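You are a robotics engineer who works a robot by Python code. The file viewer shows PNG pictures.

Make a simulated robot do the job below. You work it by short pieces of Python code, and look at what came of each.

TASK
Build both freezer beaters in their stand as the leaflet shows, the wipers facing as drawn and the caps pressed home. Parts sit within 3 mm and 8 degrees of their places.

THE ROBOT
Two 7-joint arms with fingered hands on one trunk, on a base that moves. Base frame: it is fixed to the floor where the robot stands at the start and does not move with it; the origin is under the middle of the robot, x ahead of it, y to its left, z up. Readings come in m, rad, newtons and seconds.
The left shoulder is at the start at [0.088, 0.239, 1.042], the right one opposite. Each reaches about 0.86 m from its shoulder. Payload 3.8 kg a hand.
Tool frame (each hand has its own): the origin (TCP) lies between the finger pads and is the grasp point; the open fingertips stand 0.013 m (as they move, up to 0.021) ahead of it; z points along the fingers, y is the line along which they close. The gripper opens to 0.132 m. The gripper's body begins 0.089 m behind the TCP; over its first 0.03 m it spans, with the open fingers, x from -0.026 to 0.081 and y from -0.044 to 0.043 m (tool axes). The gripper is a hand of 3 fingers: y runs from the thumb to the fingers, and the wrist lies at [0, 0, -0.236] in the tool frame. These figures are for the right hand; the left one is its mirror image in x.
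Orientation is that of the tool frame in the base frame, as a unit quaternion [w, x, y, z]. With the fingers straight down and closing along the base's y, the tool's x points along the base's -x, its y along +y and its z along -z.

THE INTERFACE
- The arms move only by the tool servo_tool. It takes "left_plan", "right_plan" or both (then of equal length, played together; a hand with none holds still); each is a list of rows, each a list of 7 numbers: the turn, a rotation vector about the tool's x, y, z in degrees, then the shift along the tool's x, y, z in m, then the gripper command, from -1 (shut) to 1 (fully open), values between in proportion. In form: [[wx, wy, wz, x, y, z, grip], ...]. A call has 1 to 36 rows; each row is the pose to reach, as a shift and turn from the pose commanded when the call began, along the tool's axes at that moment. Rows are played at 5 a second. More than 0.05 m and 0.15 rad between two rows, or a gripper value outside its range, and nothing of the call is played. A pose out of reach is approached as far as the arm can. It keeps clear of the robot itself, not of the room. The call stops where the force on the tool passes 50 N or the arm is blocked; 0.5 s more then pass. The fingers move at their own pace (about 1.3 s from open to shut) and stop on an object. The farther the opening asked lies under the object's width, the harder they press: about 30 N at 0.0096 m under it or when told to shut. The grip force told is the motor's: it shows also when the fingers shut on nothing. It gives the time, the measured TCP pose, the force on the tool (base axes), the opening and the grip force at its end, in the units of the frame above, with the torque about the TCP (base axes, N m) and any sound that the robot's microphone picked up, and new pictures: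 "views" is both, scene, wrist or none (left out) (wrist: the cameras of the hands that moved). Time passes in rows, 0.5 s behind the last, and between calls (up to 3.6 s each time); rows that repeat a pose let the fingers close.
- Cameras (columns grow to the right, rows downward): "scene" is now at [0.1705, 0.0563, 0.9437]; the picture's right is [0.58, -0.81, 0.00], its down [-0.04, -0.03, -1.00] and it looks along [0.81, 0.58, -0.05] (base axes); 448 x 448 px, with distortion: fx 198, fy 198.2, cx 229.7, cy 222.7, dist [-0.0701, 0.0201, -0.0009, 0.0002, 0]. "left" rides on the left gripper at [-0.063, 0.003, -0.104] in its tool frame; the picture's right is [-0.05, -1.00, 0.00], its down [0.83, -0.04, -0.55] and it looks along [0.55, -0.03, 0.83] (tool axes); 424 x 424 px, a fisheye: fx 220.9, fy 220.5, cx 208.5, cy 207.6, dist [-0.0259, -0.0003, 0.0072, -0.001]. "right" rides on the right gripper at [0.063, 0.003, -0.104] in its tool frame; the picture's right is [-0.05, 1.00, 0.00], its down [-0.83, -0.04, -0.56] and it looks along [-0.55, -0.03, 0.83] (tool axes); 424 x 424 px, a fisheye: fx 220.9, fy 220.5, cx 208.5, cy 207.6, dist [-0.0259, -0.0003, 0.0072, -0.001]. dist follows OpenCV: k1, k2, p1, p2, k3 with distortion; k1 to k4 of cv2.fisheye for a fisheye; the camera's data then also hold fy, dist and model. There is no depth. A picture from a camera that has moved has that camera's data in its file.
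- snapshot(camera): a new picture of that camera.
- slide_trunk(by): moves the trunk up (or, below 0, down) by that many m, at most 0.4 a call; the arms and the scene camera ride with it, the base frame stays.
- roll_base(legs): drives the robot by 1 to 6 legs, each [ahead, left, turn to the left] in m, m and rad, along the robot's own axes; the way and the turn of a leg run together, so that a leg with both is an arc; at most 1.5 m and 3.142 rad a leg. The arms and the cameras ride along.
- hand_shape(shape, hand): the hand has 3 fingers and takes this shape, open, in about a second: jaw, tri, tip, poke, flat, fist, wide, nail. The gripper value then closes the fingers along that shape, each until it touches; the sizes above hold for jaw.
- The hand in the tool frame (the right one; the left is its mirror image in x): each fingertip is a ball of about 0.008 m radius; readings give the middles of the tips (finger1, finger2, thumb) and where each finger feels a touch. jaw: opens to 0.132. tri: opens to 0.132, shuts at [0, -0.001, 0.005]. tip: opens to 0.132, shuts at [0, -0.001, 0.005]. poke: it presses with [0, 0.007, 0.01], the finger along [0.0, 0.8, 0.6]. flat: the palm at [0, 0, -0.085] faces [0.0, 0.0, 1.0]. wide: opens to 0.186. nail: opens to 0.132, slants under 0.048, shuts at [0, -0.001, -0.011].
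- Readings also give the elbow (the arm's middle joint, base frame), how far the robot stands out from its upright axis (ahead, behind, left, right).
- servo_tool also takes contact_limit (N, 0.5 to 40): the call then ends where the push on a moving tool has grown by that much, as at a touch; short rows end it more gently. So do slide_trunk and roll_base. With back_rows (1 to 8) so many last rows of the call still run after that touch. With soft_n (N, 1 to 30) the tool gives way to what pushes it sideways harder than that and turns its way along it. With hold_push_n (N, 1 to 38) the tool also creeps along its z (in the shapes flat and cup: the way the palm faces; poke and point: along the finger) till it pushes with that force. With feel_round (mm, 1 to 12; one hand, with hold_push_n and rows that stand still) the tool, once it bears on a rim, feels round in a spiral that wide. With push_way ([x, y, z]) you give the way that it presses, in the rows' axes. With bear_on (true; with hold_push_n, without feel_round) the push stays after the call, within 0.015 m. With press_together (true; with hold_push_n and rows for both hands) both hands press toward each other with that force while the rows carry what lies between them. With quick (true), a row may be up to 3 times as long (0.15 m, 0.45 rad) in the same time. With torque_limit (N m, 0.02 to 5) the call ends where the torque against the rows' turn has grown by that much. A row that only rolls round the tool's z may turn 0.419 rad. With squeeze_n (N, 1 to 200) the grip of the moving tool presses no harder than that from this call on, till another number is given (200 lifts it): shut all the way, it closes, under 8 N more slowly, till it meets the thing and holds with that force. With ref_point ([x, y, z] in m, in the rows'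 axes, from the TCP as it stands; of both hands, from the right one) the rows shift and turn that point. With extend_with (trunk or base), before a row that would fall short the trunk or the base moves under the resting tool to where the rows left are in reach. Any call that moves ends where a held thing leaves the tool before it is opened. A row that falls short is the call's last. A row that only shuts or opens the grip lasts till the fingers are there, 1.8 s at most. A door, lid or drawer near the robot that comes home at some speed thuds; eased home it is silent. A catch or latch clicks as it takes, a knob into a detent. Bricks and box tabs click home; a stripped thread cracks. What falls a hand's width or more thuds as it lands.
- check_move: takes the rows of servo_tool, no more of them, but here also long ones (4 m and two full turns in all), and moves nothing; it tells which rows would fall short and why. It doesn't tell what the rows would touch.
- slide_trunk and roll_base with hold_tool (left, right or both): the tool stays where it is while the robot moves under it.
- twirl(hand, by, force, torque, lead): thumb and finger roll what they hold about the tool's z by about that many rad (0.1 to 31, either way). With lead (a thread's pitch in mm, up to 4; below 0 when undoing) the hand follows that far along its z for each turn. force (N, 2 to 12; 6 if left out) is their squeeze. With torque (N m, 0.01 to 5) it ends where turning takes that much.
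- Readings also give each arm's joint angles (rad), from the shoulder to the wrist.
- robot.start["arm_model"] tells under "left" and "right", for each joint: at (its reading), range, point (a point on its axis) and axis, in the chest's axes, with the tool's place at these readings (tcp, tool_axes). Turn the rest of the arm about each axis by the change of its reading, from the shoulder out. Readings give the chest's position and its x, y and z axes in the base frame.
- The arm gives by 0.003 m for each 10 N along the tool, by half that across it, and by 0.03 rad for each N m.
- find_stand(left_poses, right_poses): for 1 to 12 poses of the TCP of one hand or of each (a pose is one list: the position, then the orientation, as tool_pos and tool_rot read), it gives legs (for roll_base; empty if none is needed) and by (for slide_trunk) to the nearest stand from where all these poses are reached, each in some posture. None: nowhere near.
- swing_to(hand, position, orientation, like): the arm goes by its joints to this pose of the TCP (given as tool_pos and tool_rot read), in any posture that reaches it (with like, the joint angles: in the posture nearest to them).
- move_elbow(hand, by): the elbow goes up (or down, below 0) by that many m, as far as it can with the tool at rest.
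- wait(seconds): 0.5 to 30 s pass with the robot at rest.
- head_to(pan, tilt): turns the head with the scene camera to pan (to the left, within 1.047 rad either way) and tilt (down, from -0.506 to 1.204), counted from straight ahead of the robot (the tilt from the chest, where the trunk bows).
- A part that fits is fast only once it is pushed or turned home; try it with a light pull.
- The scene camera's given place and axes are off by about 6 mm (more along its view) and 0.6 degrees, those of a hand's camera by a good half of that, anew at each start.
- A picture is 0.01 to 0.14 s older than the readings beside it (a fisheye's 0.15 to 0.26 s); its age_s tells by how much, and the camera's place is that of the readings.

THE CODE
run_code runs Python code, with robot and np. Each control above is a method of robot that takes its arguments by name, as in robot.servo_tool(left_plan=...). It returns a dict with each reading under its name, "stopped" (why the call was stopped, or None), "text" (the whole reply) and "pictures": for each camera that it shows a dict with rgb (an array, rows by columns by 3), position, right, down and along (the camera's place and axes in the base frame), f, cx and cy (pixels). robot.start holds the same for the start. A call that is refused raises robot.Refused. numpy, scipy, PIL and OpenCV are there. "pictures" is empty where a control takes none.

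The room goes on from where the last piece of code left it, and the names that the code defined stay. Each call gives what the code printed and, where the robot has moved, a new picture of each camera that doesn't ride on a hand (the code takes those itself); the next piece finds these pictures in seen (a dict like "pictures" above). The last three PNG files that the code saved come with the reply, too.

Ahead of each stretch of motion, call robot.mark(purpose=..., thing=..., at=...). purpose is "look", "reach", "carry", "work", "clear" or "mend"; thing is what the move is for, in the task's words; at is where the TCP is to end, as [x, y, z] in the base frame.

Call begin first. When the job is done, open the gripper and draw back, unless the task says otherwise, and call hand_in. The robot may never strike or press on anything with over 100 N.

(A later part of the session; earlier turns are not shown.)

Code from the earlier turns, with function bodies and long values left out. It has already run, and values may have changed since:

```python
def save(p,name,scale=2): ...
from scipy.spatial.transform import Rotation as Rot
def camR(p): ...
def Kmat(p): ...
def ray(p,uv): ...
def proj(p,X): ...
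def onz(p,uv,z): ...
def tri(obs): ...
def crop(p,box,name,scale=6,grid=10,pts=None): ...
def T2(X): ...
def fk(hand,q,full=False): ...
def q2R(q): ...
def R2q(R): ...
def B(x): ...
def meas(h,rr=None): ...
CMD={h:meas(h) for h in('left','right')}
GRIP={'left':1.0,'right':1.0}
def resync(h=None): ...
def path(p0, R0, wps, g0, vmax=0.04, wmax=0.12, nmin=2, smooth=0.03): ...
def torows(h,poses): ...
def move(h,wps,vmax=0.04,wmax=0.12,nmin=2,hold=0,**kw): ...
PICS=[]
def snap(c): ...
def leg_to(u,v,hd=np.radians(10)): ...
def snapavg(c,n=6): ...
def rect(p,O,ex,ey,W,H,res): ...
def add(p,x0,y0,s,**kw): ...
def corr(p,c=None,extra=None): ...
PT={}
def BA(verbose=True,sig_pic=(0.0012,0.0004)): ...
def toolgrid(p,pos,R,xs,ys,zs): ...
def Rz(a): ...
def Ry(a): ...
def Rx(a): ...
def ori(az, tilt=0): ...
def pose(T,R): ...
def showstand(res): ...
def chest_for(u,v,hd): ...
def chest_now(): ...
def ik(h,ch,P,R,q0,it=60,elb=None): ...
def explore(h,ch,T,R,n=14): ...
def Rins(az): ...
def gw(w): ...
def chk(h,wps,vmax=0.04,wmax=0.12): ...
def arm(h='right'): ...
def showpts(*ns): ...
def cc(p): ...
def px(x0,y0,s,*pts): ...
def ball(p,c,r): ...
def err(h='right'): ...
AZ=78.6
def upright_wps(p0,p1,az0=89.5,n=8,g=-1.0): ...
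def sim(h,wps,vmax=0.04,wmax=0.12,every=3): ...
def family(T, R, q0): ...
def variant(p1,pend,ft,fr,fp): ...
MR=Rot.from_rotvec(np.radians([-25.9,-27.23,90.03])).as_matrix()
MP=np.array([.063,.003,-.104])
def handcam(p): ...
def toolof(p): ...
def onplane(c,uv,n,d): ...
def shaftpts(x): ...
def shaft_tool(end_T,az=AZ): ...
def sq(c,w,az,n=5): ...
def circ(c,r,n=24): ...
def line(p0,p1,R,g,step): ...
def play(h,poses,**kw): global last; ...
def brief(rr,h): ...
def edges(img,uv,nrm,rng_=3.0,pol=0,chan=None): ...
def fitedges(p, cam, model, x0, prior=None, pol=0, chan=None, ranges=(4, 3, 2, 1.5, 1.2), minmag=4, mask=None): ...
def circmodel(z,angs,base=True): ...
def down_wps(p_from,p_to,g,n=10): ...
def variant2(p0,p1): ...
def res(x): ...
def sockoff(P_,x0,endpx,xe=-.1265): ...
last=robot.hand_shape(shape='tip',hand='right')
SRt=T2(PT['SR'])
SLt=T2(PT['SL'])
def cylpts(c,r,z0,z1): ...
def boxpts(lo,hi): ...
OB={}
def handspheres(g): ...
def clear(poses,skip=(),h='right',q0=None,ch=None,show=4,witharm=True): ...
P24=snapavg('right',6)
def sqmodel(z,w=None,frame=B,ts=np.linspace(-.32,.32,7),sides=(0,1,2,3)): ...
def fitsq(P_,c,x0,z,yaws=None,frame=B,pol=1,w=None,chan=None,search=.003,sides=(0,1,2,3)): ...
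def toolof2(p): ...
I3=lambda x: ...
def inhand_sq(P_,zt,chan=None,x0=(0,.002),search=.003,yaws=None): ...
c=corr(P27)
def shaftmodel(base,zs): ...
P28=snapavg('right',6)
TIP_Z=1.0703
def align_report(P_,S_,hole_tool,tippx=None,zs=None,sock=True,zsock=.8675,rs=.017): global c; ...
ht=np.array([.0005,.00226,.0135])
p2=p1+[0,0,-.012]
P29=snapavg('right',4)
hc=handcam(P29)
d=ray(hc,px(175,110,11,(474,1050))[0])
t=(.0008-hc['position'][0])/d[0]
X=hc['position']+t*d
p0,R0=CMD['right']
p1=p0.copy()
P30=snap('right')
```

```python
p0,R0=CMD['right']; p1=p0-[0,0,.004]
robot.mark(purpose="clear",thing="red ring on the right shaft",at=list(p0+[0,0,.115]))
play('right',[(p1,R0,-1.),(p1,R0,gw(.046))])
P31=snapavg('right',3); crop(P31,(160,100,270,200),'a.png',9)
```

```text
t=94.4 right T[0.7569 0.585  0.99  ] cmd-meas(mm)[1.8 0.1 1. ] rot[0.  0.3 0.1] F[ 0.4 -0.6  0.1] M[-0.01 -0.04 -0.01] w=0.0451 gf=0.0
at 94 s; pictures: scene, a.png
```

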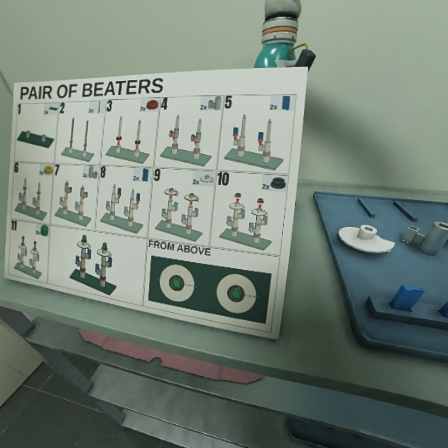

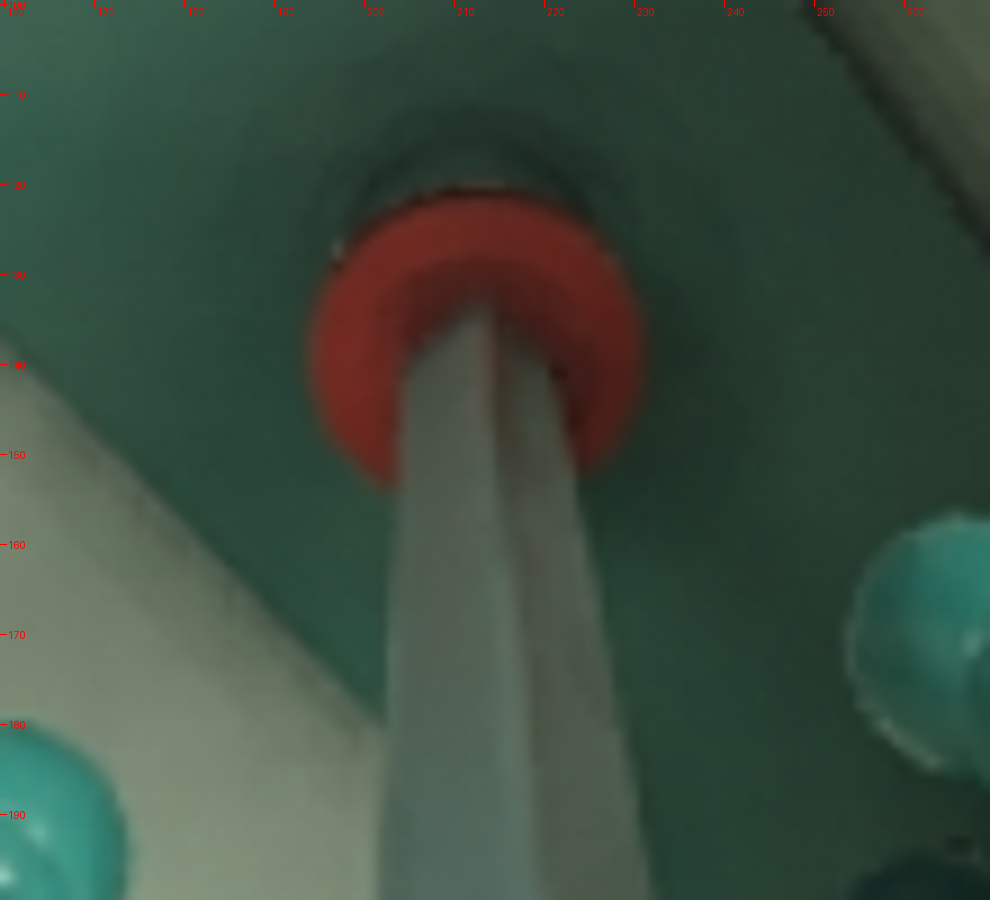

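```python
OB['SR']=np.vstack([OB['SR'],cylpts(SRt,.017,.83,.887)])
def go(wps,skip=(),need=.004,vmax=.04,wmax=.13,hold=1,extra=None,first=0,**kw):
    poses=path(*CMD['right'],wps+(extra or []),GRIP['right'],vmax,wmax)
    cl,_=clear(poses[first:],skip=skip)
    ok='every row' in chk('right',wps+(extra or []),vmax,wmax)['text'].split('\n')[0]
    if ok and cl>need:
        rr=move('right',wps,vmax,wmax,hold=hold,**kw); arm(); return not rr['stopped']
    print('NOT MOVED'); return False
def chk(h,wps,vmax=0.04,wmax=0.12):
    poses=path(*CMD[h],wps,GRIP[h],vmax,wmax); rows=torows(h,poses)
    if len(rows)>36: rows=[rows[i] for i in np.linspace(0,len(rows)-1,36).astype(int)]
    rr=robot.check_move(**{h+'_plan':rows}); print('check:',len(poses),rr['text'].split('\n')[0]); return rr
R2t=T2(PT['R2']); p0,R0=CMD['right']; g=gw(.046)
Rq=ori(-90); hv=B([R2t[0],R2t[1],.895])-Rq@[0,.0018,0]
robot.mark(purpose="reach",thing="second red ring",at=list(hv-[0,0,.055]))
w=[(p0+R0@[.012,0,-.03],R0,g),(p0+R0@[.045,0,-.05]+B([0,-.02,0]),R0,g),(B([.72,.25,1.0]),ori(-35),g),(hv+[0,0,.045],Rq,g),(hv,Rq,g)]
if go(w,extra=[(hv-[0,0,.053],Rq,g)],need=.002):
    P32=snapavg('right',5); crop(P32,(0,0,424,424),'a.png',3,20,pts=proj(corr(P32),[PT[n] for n in ['R2','G2','K2','C3','C3s','C4']]))
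```

```text
clearance [('R2', 6, 23), ('rim', 9, 23), ('SR', 10, 1), ('G2', 11, 23)] of 24 qend [ 0.8   1.71 -1.38  1.05  2.16 -1.04 -0.09] elbow [0.47 0.06 1.21] margin 0.27 ikfail []
check: 24 every row is in reach
t=99.4 right T[0.7284 0.0101 0.8951] cmd-meas(mm)[ 2.   1.2 -0.1] rot[ 0.   0.  -0.5] F[-0.1 -0.7  1. ] M[0.02 0.03 0.02] w=0.0455 gf=0.1
q [0.801, 1.801, -1.292, 1.115, 2.119, -1.14, -0.066] elbow [0.453 0.051 1.246] chest [0.105 0.493 1.182]
at 100 s; pictures: scene, a.png
```

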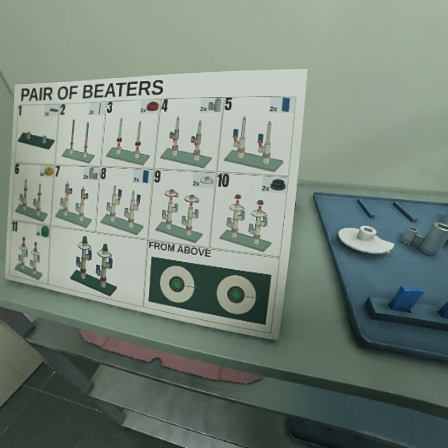

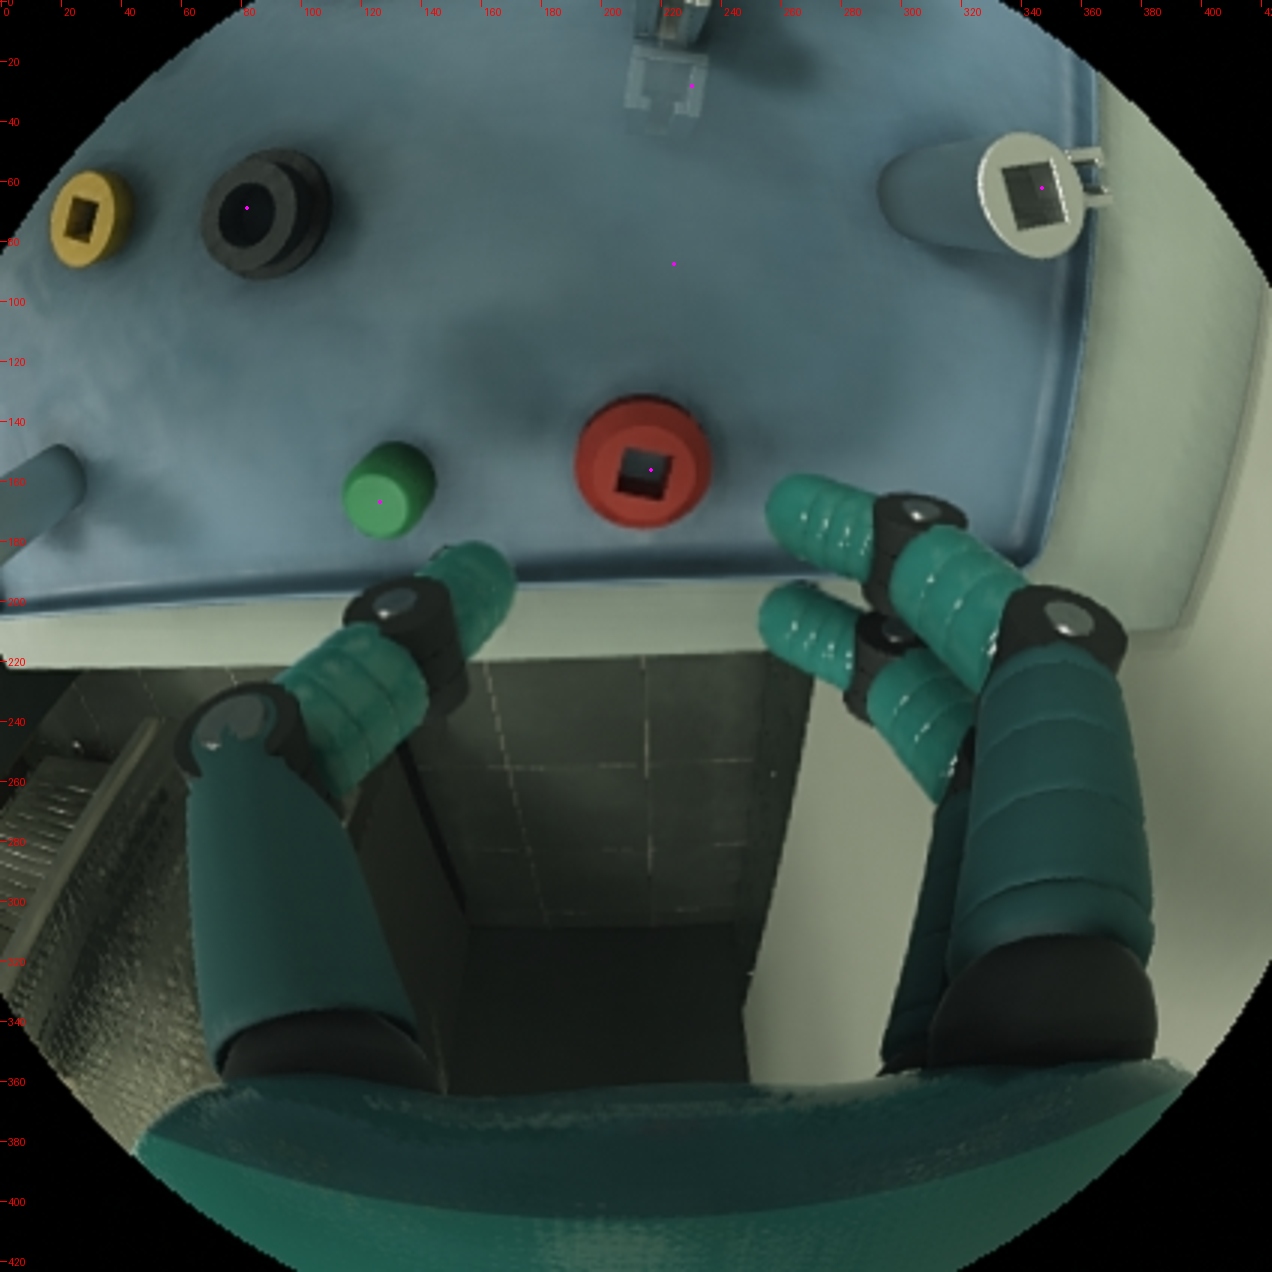

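```python
ns=['C3','C3s','C4','R2']
crop(P24,(0,265,90,345),'a.png',12,10,pts=proj(cc(P24),[PT[n] for n in ns]))
crop(P32,(180,0,290,100),'b.png',9,10,pts=proj(corr(P32),[PT[n] for n in ns]))
print(T2(onz(corr(P32),[(222,28),(222,3)],.857)))
for p in PICS:
    if p['cam']!='left':
        uv=proj(corr(p),PT['C3']); d=(PT['C3']-p['position'])@p['along']
        if d>0 and 0<uv[0]<424 and 0<uv[1]<424: print(p['id'],p['cam'],uv.round(),p.get('state',{}).get('time_s'))
```

```text
[[0.73824937 0.10308936 0.857     ]
 [0.73908186 0.12125868 0.857     ]]
0 scene [292. 291.] 4.2
2 right [106. 231.] 10.9
6 right [106. 231.] 10.9
7 scene [313. 175.] 12.5
8 scene [294. 232.] None
9 scene [291. 290.] None
10 right [293. 296.] 0.0
11 right [278. 251.] 2.1
34 right [ 47. 318.] 78.1
35 right [ 35. 342.] 81.5
36 right [ 35. 341.] 82.5
42 right [230.  28.] 99.4
at 100 s; pictures: a.png, b.png
```

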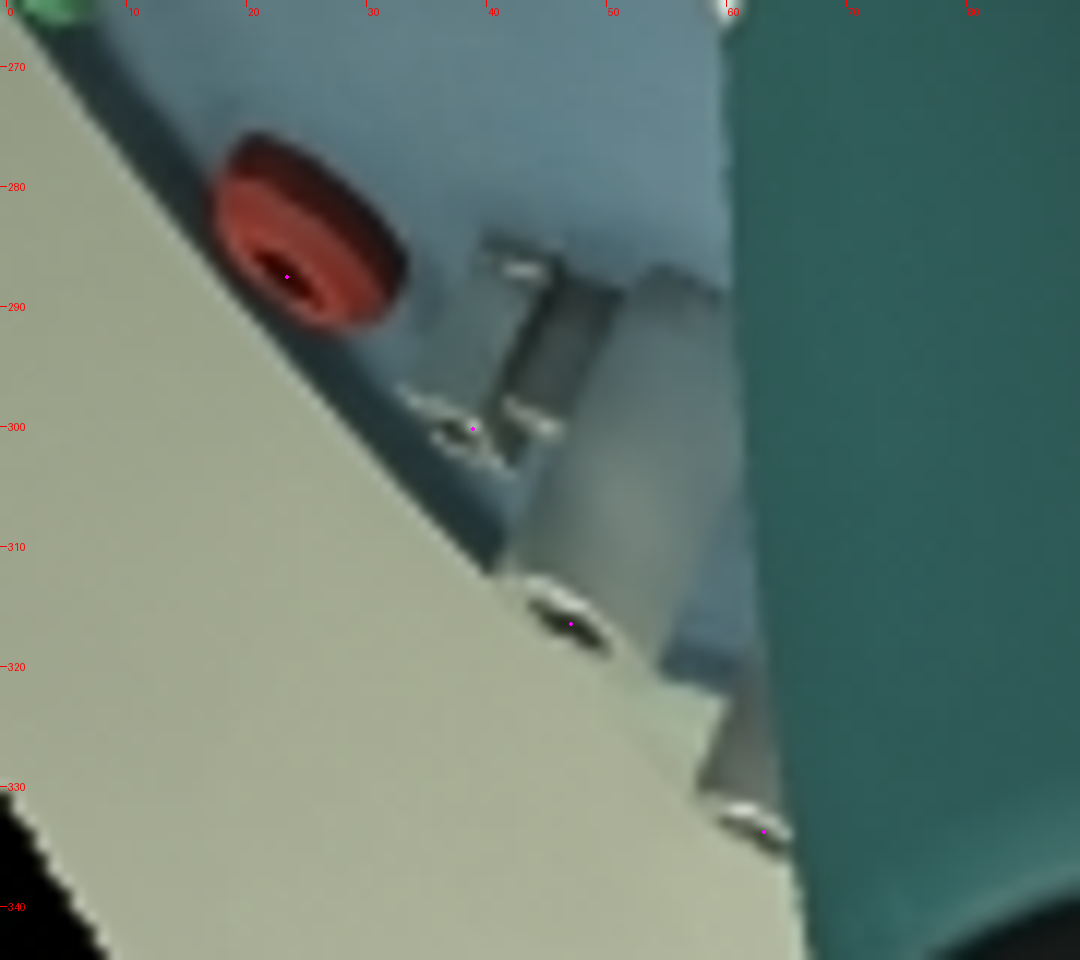

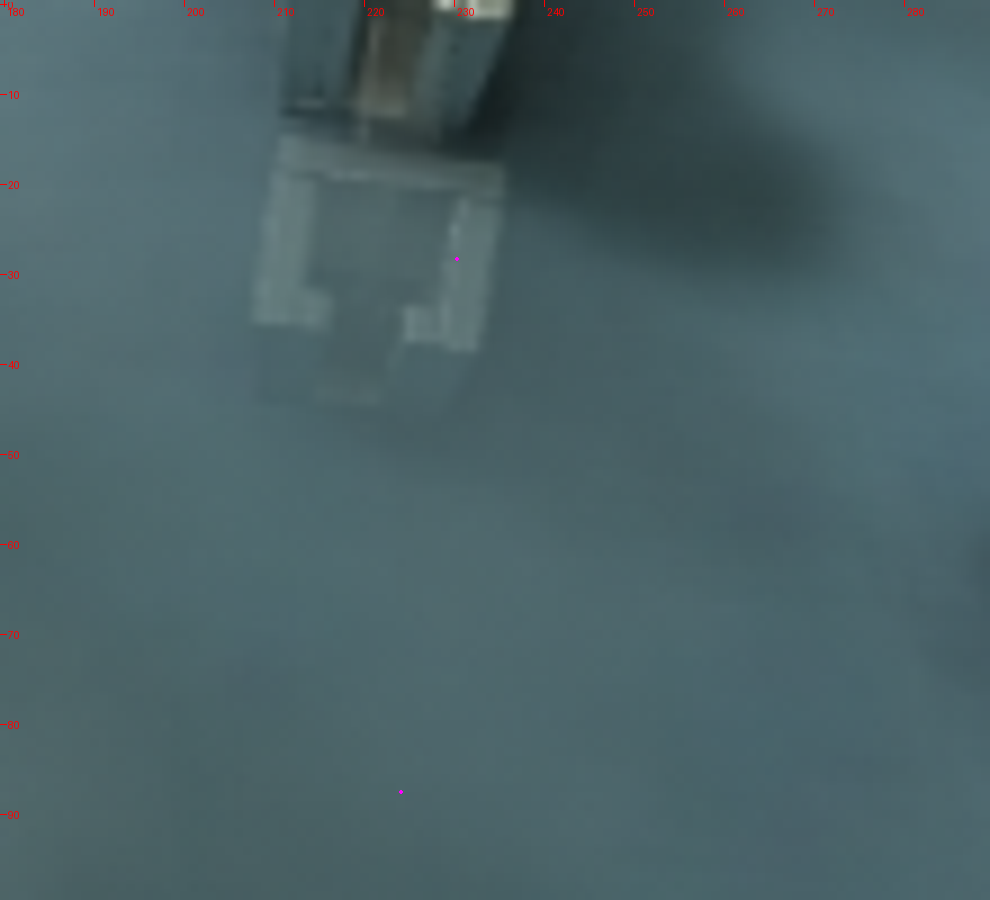

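```python
P33=snap('right'); crop(P33,(0,0,424,220),'a.png',3,20,pts=proj(corr(P33),[PT[n] for n in ns]))
P34=snap('scene'); crop(P34,(300,170,448,330),'b.png',7)
print(last['text'])
```

```text
time_s: 99.4
left_tool_pos: [0.0589, 0.9517, 1.1771]
left_tool_rot: [0.002, -0.337, 0.942, 0.0]
left_wrist_force: [0.3, 0.6, -0.2]
left_ft_torque: [0.01, 0.0, 0.02]
left_width: 0.1319
left_grip_force: 0.1
left_shape: jaw
left_fingertips: [[-0.0127, 0.0739, 0.0042], [0.0123, 0.0739, 0.0048], [-0.0001, -0.0752, 0.0037]]
left_joint angles: [0.166, 2.309, 0.354, 2.011, -0.759, 1.532, -0.97]
left_elbow: [-0.2408, 0.9075, 1.4051]
right_tool_pos: [0.7156, 0.1364, 0.8951]
right_tool_rot: [0.0, 0.64, 0.769, 0.0]
right_wrist_force: [0.0, -0.7, 1.0]
right_ft_torque: [0.02, 0.03, 0.02]
right_width: 0.0455
right_grip_force: 0.1
right_shape: tip
right_fingertips: [[0.0114, 0.0311, 0.0048], [-0.0119, 0.0301, 0.0046], [-0.0003, -0.0324, 0.0036]]
right_joint angles: [0.801, 1.801, -1.292, 1.115, 2.119, -1.14, -0.066]
right_elbow: [0.4375, 0.1285, 1.2456]
right joints allow a turn about the tool's z of: [2.967, -2.967]
trunk travel left (down, up): [-0.477, 0.004]
robot x, y, heading: [0.0306, 0.5154, 0.691]
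stands out: [0.387, 0.28, 0.553, 0.777]
chest position: [0.0179, 0.504, 1.1818]
chest axes: [[0.7648, 0.6298, -0.1358], [-0.6357, 0.772, 0.0], [0.1049, 0.0863, 0.9907]]
head pan, tilt: [-0.298, 0.552]
at 100 s; pictures: a.png, b.png
```

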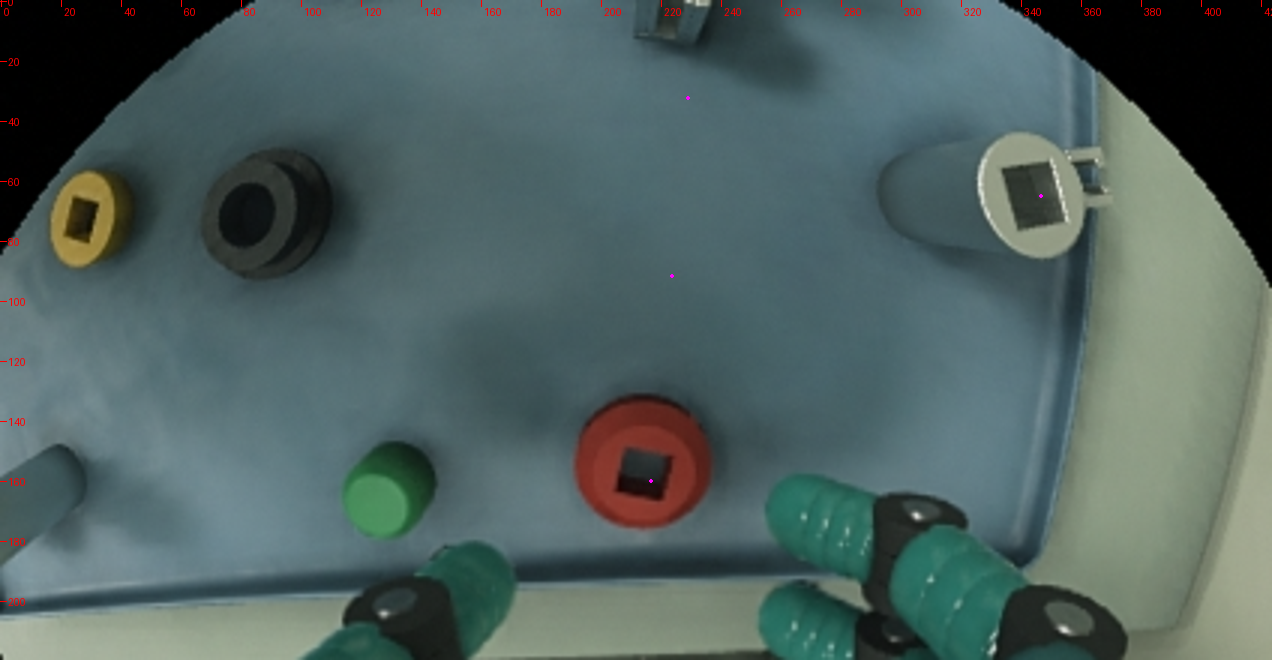

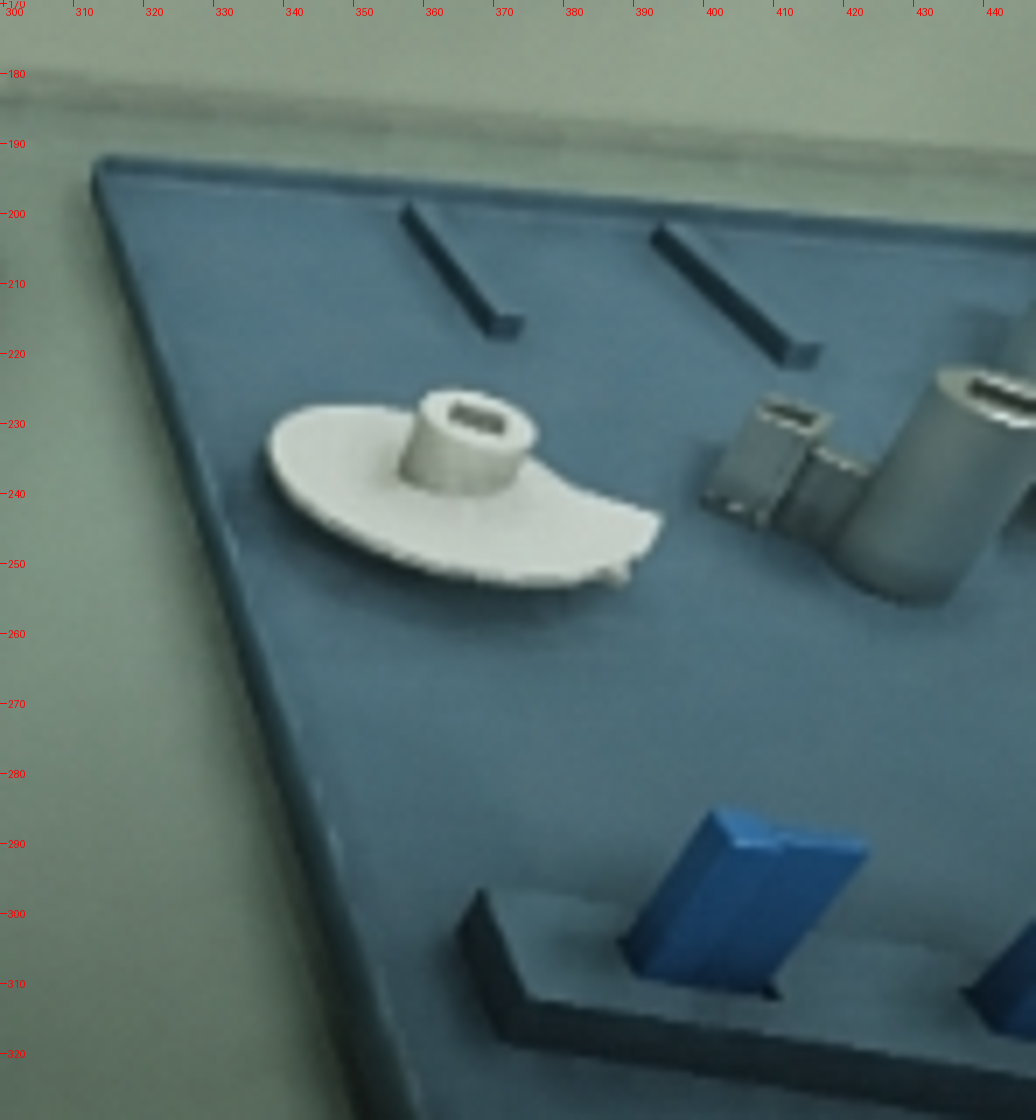

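```python
CMD['right']=(CMD['right'][0]-B([.0016,.0016,.0004]),CMD['right'][1])
X=T2(onz(corr(P33),[(222,13)],.8255)); print('C3 slot foot',X)
C3n=np.array([.7395+.002,X[1]+.0415,.881]); OB['C3']=np.vstack([cylpts(C3n,.014,.826,.881),cylpts(C3n-[.002,.034,0],.011,.826,.857)])
def cmdcam(p,cmd=None):
    P,R=cmd or p['cmd']; q=dict(p); q['position']=P+R@MP; q['right'],q['down'],q['along']=(R@MR).T; return corr(q)
_snap0=snap
def snap(c):
    p=_snap0(c); p['cmd']=(CMD['right'][0].copy(),CMD['right'][1].copy()); return p
P33['cmd']=CMD['right']
FLOOR=.8255
def locate(P_,n,ztop,chan=None,search=.0045,guess=None):
    c=cmdcam(P_); t_=T2(PT[n]) if guess is None else guess
    x,e,t=fitsq(P_,c,t_,ztop,chan=chan,search=search); print(n,(x[:2]*1e3).round(1),'yaw',round(np.degrees(x[2]),1),'w',round(x[3]*1e3,2),'e',round(e,2)); return x,t
x,t=locate(P33,'R2',.8398,[1,-1,0])
xc4,_=locate(P33,'C4',.8805); xy2,_=locate(P33,'Y2',.8355,[1,0,0])
p0,R0=CMD['right']; g=gw(.046)
if abs(x[3]-.0126)<.0006:
    p1=B([x[0],x[1],.846])-R0@[0,.0018,0]; p2=p1.copy(); p2[2]=.834
    move('right',[(p1+[0,0,.02],R0,g),(p1,R0,g)],0.02)
    play('right',line(p1,p2,R0,g,.002),contact_limit=3)
    p0,R0=CMD['right']
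    if p0[2]<.8425:
        play('right',[(p0+[0,0,.0003],R0,-1.)],squeeze_n=12)
    P35=snapavg('right',3); crop(P35,(130,130,300,250),'a.png',7)
```

```text
C3 slot foot [0.74210132 0.12615159 0.8255    ]
R2 [731.   10.5] yaw 75.6 w 12.36 e 0.1
C4 [807.1  85. ] yaw 19.4 w 12.57 e 0.08
Y2 [572.6 112.9] yaw 58.5 w 12.81 e 0.07
t=101.0 right T[0.7285 0.0102 0.8467] cmd-meas(mm)[ 0.7  0.3 -0.7] rot[-0.1 -0.1  0.2] F[-0.1 -0.6  0.2] M[0.   0.01 0.01] w=0.0455 gf=0.0
t=102.8 right T[0.7309 0.0099 0.8408] cmd-meas(mm)[-1.7  0.6  0. ] rot[0.  0.  0.2] F[-1.5  0.1  0.1] M[-0.    0.03 -0.01] w=0.0459 gf=0.0
    stopped in row 6 (right hand): the force on the tool changed by as much as was asked; the commanded pose now lies on the row's line, as far along as the tool got
t=103.7 right T[0.7299 0.011  0.8387] cmd-meas(mm)[-0.7 -0.5  2.4] rot[0.  0.  0.2] F[-0.4 -1.   1.7] M[-0.01 -0.04  0.  ] w=0.0288 gf=4.7
    right_touch: [[0.0101, 0.0202, 0.008], [-0.0081, 0.0173, 0.006], [-0.0005, -0.0173, 0.0059]]
at 104 s; pictures: scene, a.png
```

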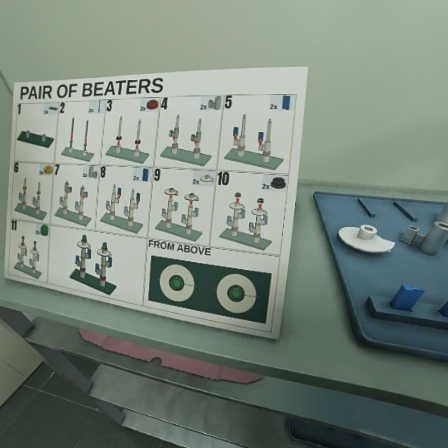

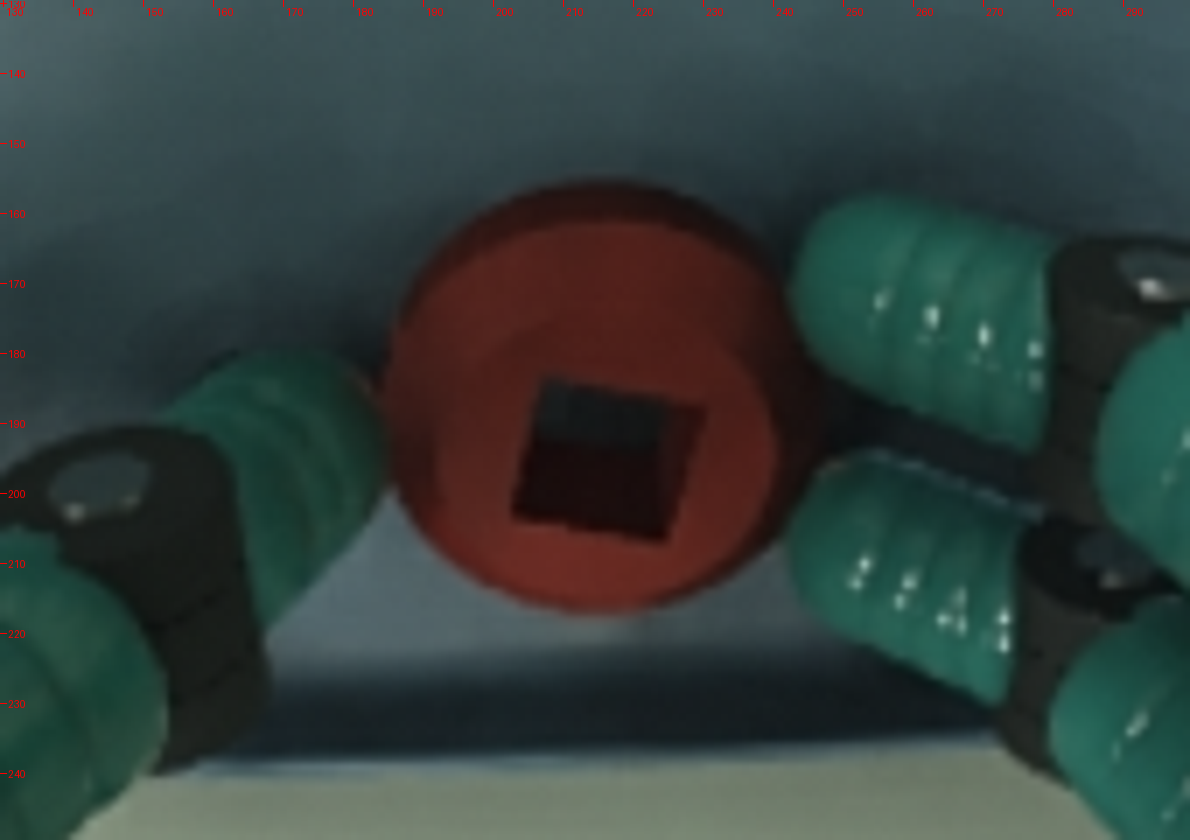

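```python
OB.pop('R2'); p0,R0=CMD['right']
xh,_=inhand_sq(P35,-.001,[1,-1,0])
az=(AZ-180+np.degrees(xh[2])+60)%90-60; print('az',az)
robot.mark(purpose="carry",thing="red ring onto the left shaft",at=list(B([SLt[0],SLt[1],.995])))
play('right',[(p0+[0,0,.004],R0,-1.),(p0+[0,0,.012],R0,-1.),(p0+[0,0,.025],R0,-1.)])
if last['right_grip_force']>8 and last['right_width']>.025:
    w=[(p0+[0,0,.08],R0,-1.),(B([.68,.30,1.115]),ori(az-15),-1.)]
    if go(w,hold=0):
        lg=leg_to(0.118,0.585,np.radians(55)); print(lg)
        last=robot.roll_base(legs=[lg]); print(last['stopped'],T2(last['robot x, y, heading']).round(3),last['right_width']); resync(); arm()
        P36=snap('right'); print(T2(CMD['right'][0]),T2(toolof(P36)[0])); crop(P36,(0,0,424,424),'a.png',3,20,pts=proj(corr(P36),[PT[n] for n in ['SR','SL','stFR','stBR','stFL','stBL']]))
```

```text
in hand [ 0.16  1.71 12.61] 14.2 0.09
az 2.8265766411701634
t=104.7 right T[0.73   0.0095 0.8637] cmd-meas(mm)[-0.8  1.   2.4] rot[0.  0.  0.2] F[0.9 1.4 0.5] M[-0.03 -0.02  0.03] w=0.028 gf=12.0
    right_touch: [[0.0094, 0.018, 0.0063], [-0.0084, 0.0178, 0.0059], [0.0003, -0.0152, 0.0052]]
clearance [('rim', 34, 0), ('G2', 49, 0), ('C4', 60, 0), ('C3', 93, 0)] of 14 qend [ 1.35  1.72 -0.88  1.72  1.86 -1.8  -0.44] elbow [0.48 0.09 1.27] margin 0.2 ikfail []
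check: 14 every row is in reach
t=107.9 right T[0.68   0.3013 1.1125] cmd-meas(mm)[ 0.  -1.3  2.5] rot[ 0.2 -0.3 -0.2] F[-1.1 -0.  -0.5] M[-0.01  0.03  0.04] w=0.028 gf=12.4
    right_touch: [[0.0085, 0.0175, 0.0062], [-0.0093, 0.0181, 0.0063], [-0.0001, -0.0156, 0.0059]]
q [1.332, 1.709, -0.874, 1.717, 1.85, -1.805, -0.44] elbow [0.486 0.091 1.275] chest [0.107 0.494 1.181]
[0.04898487531612304, 0.06701568928511145, 0.2689310885968813]
None [0.116 0.579 0.957] 0.028
q [1.33, 1.714, -0.873, 1.723, 1.85, -1.798, -0.438] elbow [0.578 0.283 1.277] chest [0.107 0.572 1.181]
[0.71086942 0.53711886 1.1129    ] [0.71150943 0.53671689 1.11160178]
at 110 s; pictures: scene, a.png
```

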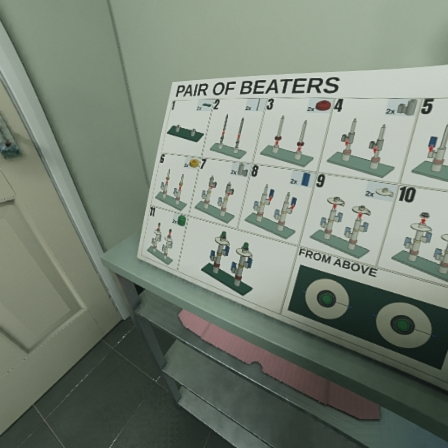

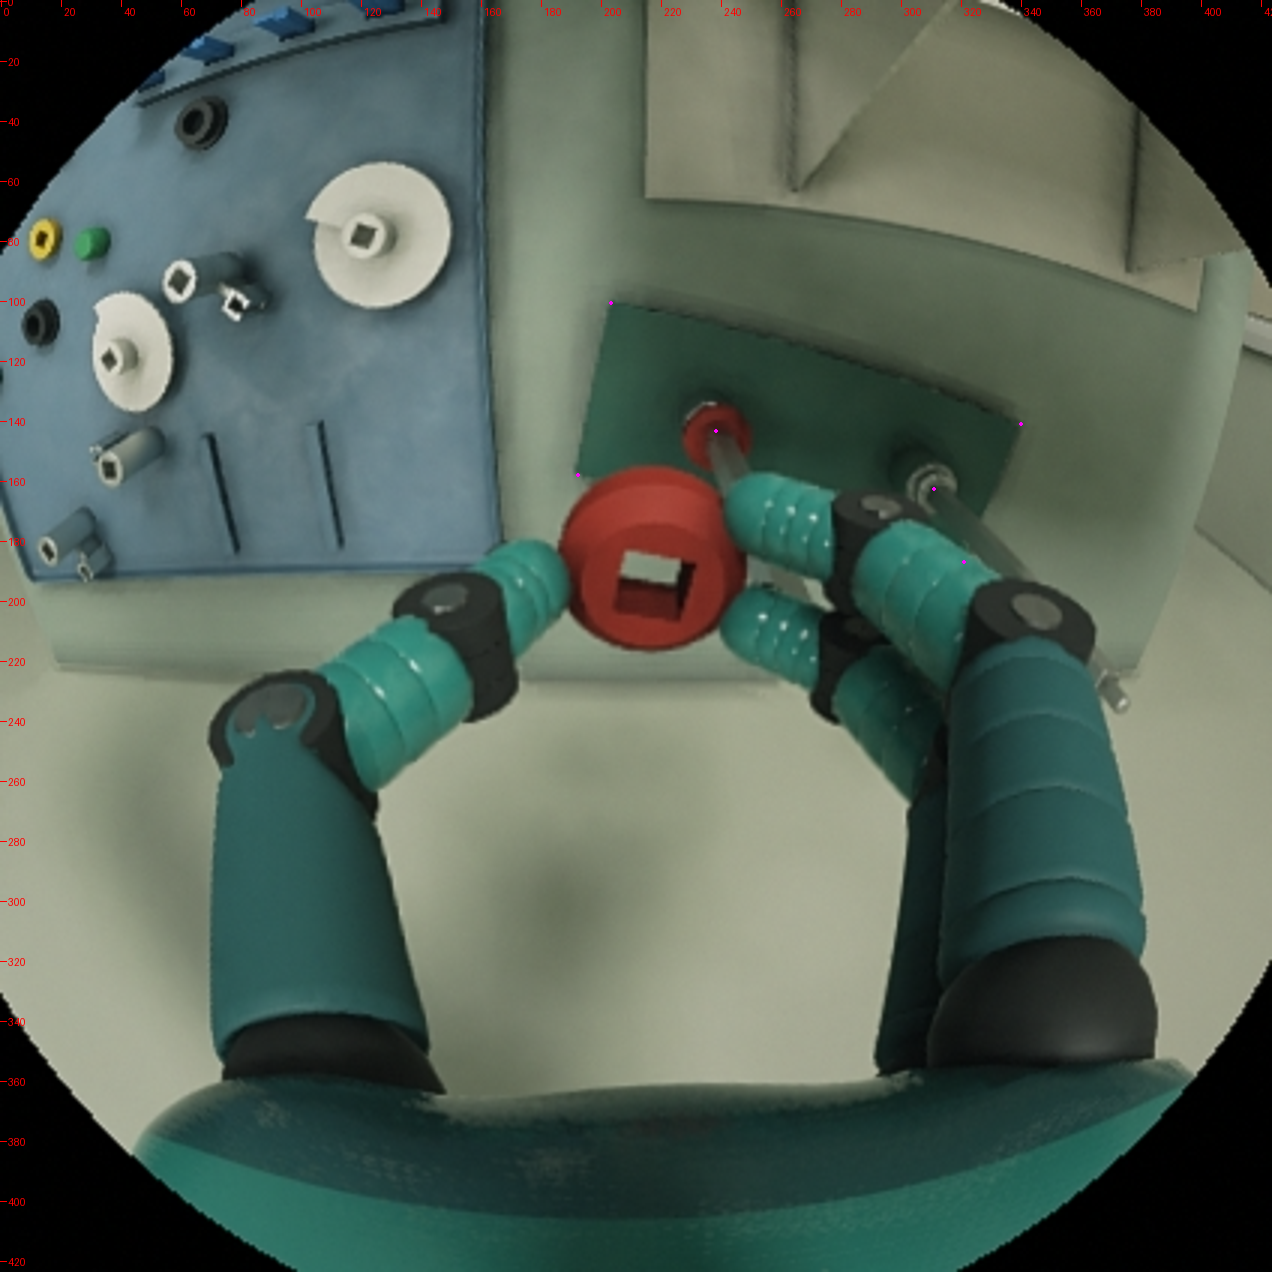

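```python
KF={'P':np.ones(3)*1.0,'Pr':1.0}
def kf_update(p,R,Rm=1.0):
    P0_,R0_=CMD['right']; K=KF['P']/(KF['P']+Rm); Kr=KF['Pr']/(KF['Pr']+Rm)
    CMD['right']=(P0_+K*(p-P0_),Rot.from_rotvec(Kr*Rot.from_matrix(R@R0_.T).as_rotvec()).as_matrix()@R0_)
    KF['P']=KF['P']*(1-K); KF['Pr']*=(1-Kr)
_play0=play
def play(h,poses,**kw):
    rr=_play0(h,poses,**kw); KF['P']=KF['P']+.04; KF['Pr']+=.02
    if rr['stopped'] or 'hold_push_n' in kw: KF['P'][2]=1.0
    if 'hold_push_n' in kw or 'soft_n' in kw: KF['P'][:]=1.0
    elif not rr['stopped'] and np.linalg.norm(rr[h+'_wrist_force'])<3: kf_update(*meas(h,rr))
    return rr
_snap1=_snap0
def snap(c):
    p=_snap1(c)
    if c=='right' and (len(PICS)<2 or PICS[-2]['cam']!='right' or np.any(PICS[-2]['position']!=p['position'])) and np.linalg.norm(last['right_wrist_force'])<4: kf_update(*toolof(p))
    p['cmd']=(CMD['right'][0].copy(),CMD['right'][1].copy()); return p
kf_update(*toolof(P36))
C3n=T2(onz(corr(P36),(36.3,155.7),.8805)); print('C3',C3n); OB['C3']=np.vstack([cylpts(C3n,.013,.826,.881),cylpts(C3n-[.002,.034,0],.011,.826,.857)])
def ring_inhand(P_,zt,thick,chan,yaw0=None,x0=(0,.002)):
    x,t=inhand_sq(P_,zt,chan,x0=x0,search=.0015,yaws=yaw0)
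    # far lower edges of the hole give the tilt
    return x
xh=ring_inhand(P36,-.001,.014,[1,-1,0]); az=(AZ-180+np.degrees(xh[2])+60)%90-60; print(az)
ht=np.array([xh[0]-.0002,xh[1],.0135]); Rp=ori(az)
hov=B([SLt[0],SLt[1],TIP_Z+.007])-Rp@ht
w=[(hov+B([-.025,-.04,.022]),Rp,-1.),(hov+[0,0,.016],Rp,-1.),(hov,Rp,-1.)]
if go(w,skip=('SL',),extra=[(hov-[0,0,.1],Rp,-1.)],vmax=.03):
    P37=snapavg('right',4); crop(P37,(165,100,265,220),'a.png',10,5)
    o=align_report(P37,SLt,ht,None,np.linspace(.94,1.03,20))
```

```text
C3 [0.74924498 0.19252636 0.8805    ]
in hand [ 0.28  2.35 12.65] 13.9 0.06
2.5337404711908533
clearance [('SR', 30, 1), ('leaflet', 84, 11), ('wall', 131, 10), ('W1', 269, 11)] of 12 qend [ 1.41  1.06 -1.02  1.1   1.51 -1.69 -0.5 ] elbow [0.63 0.47 1.19] margin 0.1 ikfail []
check: 12 every row is in reach
t=112.2 right T[0.7827 0.719  1.0896] cmd-meas(mm)[ 1.  -0.4  1.2] rot[-0.1  0.1 -0.3] F[-0.1 -0.3 -0.5] M[-0.03 -0.    0.  ] w=0.0279 gf=12.3
    right_touch: [[0.0096, 0.0183, 0.0061], [-0.0083, 0.0187, 0.0063], [0.0002, -0.0146, 0.0062]]
q [1.625, 1.077, -1.075, 1.002, 1.573, -1.833, -0.546] elbow [0.622 0.484 1.249] chest [0.106 0.573 1.181]
socket [784.9 723.6  17. ] 0.11 off [0.85 0.76]
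edges [785.  723.3  11.5] 0.1 off [0.93 0.51]
hole [ 784.1  722.8 1076.2]
at 112 s; pictures: scene, a.png
```

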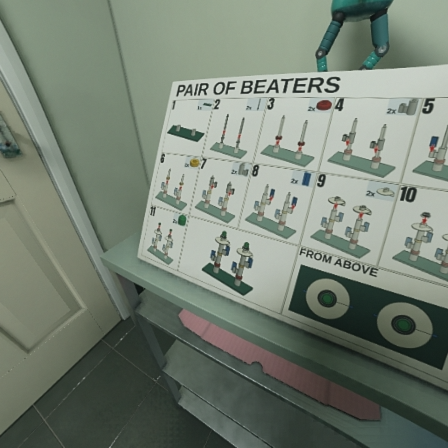

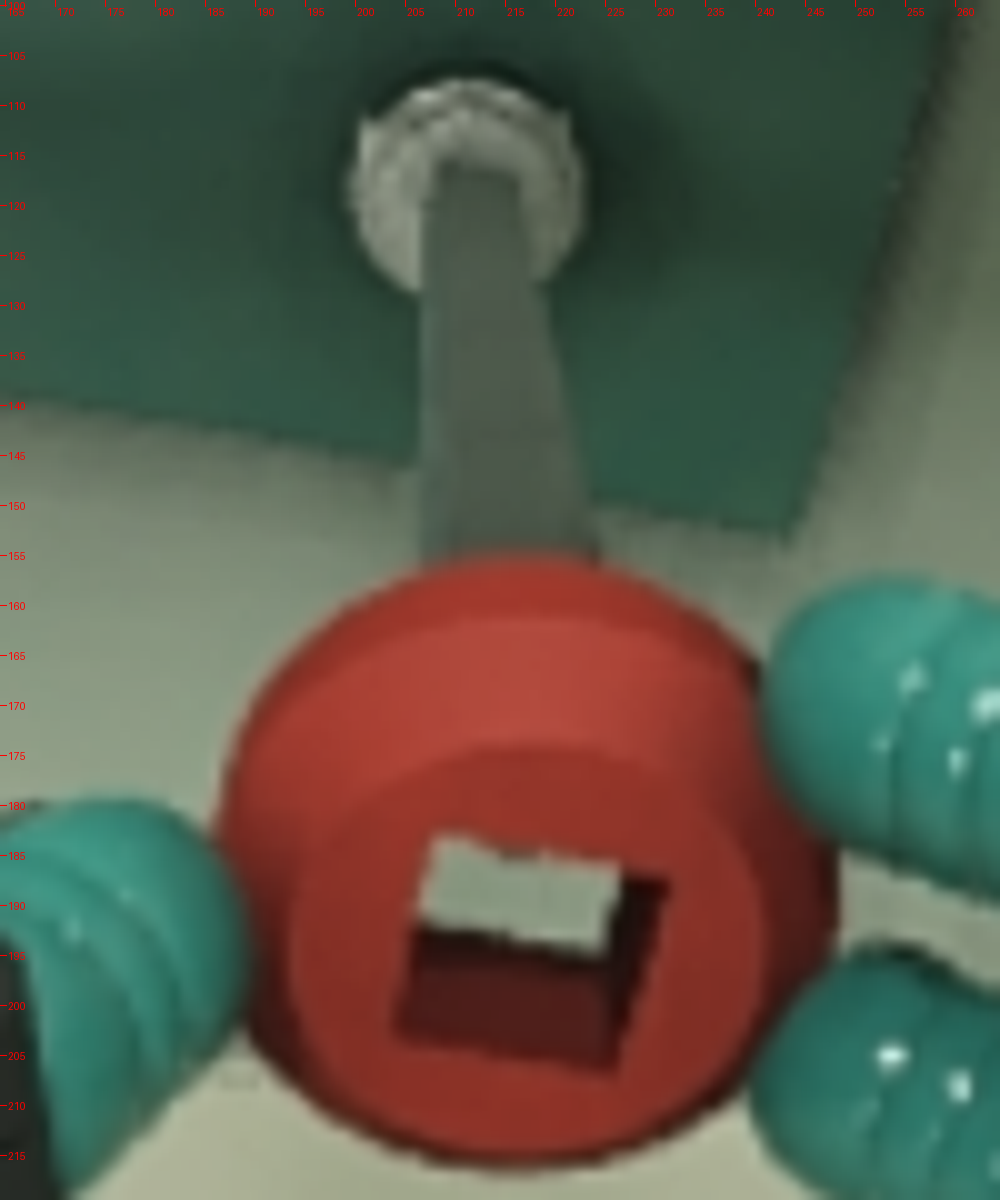

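```python
def fit_tip(P_,guess_T,angs=np.arange(-70,71,10),pol=-1):
    c=cmdcam(P_); a0=np.degrees(np.arctan2(*(np.array(guess_T[:2])-T2(c['position'])[:2])[::-1]))
    x,e,t=fitedges(P_,c,circmodel(TIP_Z,a0+angs),[guess_T[0],guess_T[1],.0032],prior=[.003,.003,.00008],pol=pol,ranges=(3,2,1.5,1.2)); return x,e,t
p0,R0=CMD['right']
p1=p0+B([.0007,.0006,-.006]); p2=p1+[0,0,-.011]
move('right',[(p1,R0,-1.),(p2,R0,-1.)],0.006,hold=1)
P38=snapavg('right',5)
Hb=T2(P38['cmd'][0]+P38['cmd'][1]@ht); x,e,t=fit_tip(P38,Hb,np.arange(-100,101,10)); print(Hb.round(4),(x*1e3).round(2),e,'off',((x[:2]-Hb[:2])*1e3).round(2))
o=align_report(P38,SLt,ht,None,np.linspace(.94,1.02,20))
crop(P38,(190,165,245,220),'a.png',16,5,pts=t)
P28['cmd']=toolof(P28); Hb_=T2(P28['cmd'][0]+P28['cmd'][1]@[.0005,.00226,.0135]); x_,e,t=fit_tip(P28,Hb_,np.arange(-100,101,10)); print('earlier',((x_[:2]-Hb_[:2])*1e3).round(2),x_[2])
```

```text
t=113.5 right T[0.7849 0.7187 1.073 ] cmd-meas(mm)[-0.6  1.1  0.2] rot[ 0.1  0.2 -0.1] F[-1.4  0.1  0. ] M[0.01 0.04 0.  ] w=0.0285 gf=12.1
    right_touch: [[0.0091, 0.0169, 0.0058], [-0.0091, 0.0165, 0.0058], [0.0001, -0.0164, 0.0064]]
[0.7844 0.7216 1.0597] [784.64 721.34   2.79] 0.10309551406314349 off [ 0.21 -0.31]
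socket [784.7 719.9  16.8] 0.09 off [-0.35 -0.64]
edges [785.  719.9  11.3] 0.1 off [-0.09 -0.58]
hole [ 785.1  720.5 1059.6]
earlier [-0.78 -0.63] 0.002985809910309241
at 114 s; pictures: scene, a.png
```

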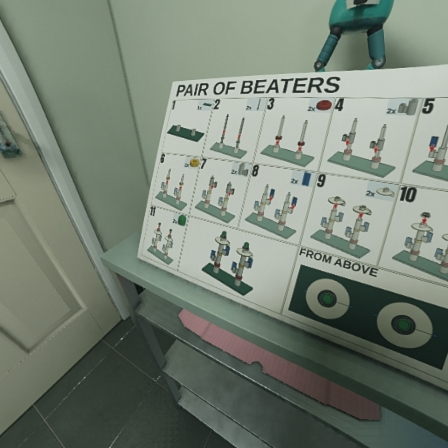

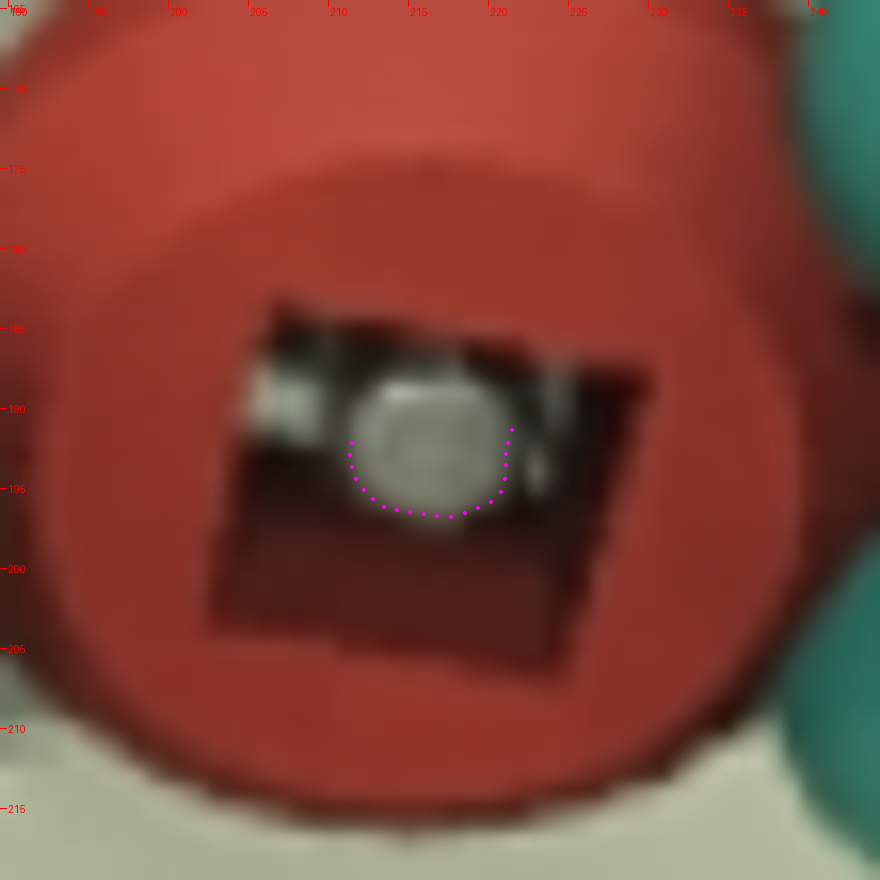

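```python
xh2,t=inhand_sq(P38,-.001,[1,-1,0],x0=xh[:2],search=.001,yaws=[np.degrees(xh[2])])
ht=np.array([xh2[0]-.0002,xh2[1],.0135]); Hb=T2(P38['cmd'][0]+P38['cmd'][1]@ht)
Xt=T2(onz(cmdcam(P38),px(190,165,16,(431,448))[0],TIP_Z+.0003)); off=Xt[:2]-Hb[:2]; print((off*1e3).round(2))
p0,R0=CMD['right']
p1=p0+B([off[0],off[1],-.0015]); p2=p1+[0,0,-.008]; p3=p1.copy(); p3[2]=.992
play('right',[(p1,R0,-1.)]+line(p1,p2,R0,-1.,.002)+line(p2,p3,R0,-1.,.005),contact_limit=3.5)
P39=snap('right'); crop(P39,(130,100,300,380),'a.png',4)
```

```text
in hand [-0.04  1.48 12.54] 14.2 0.12
[-0.35  0.5 ]
t=117.9 right T[0.7841 0.7207 0.9925] cmd-meas(mm)[ 0.2 -0.9 -0.5] rot[ 0.   0.2 -0.1] F[-0.1  0.  -0.3] M[-0.03 -0.01 -0.03] w=0.0282 gf=12.3
    right_touch: [[0.0089, 0.0172, 0.0051], [-0.0096, 0.0174, 0.0058], [-0.0004, -0.016, 0.0074]]
at 118 s; pictures: scene, a.png
```

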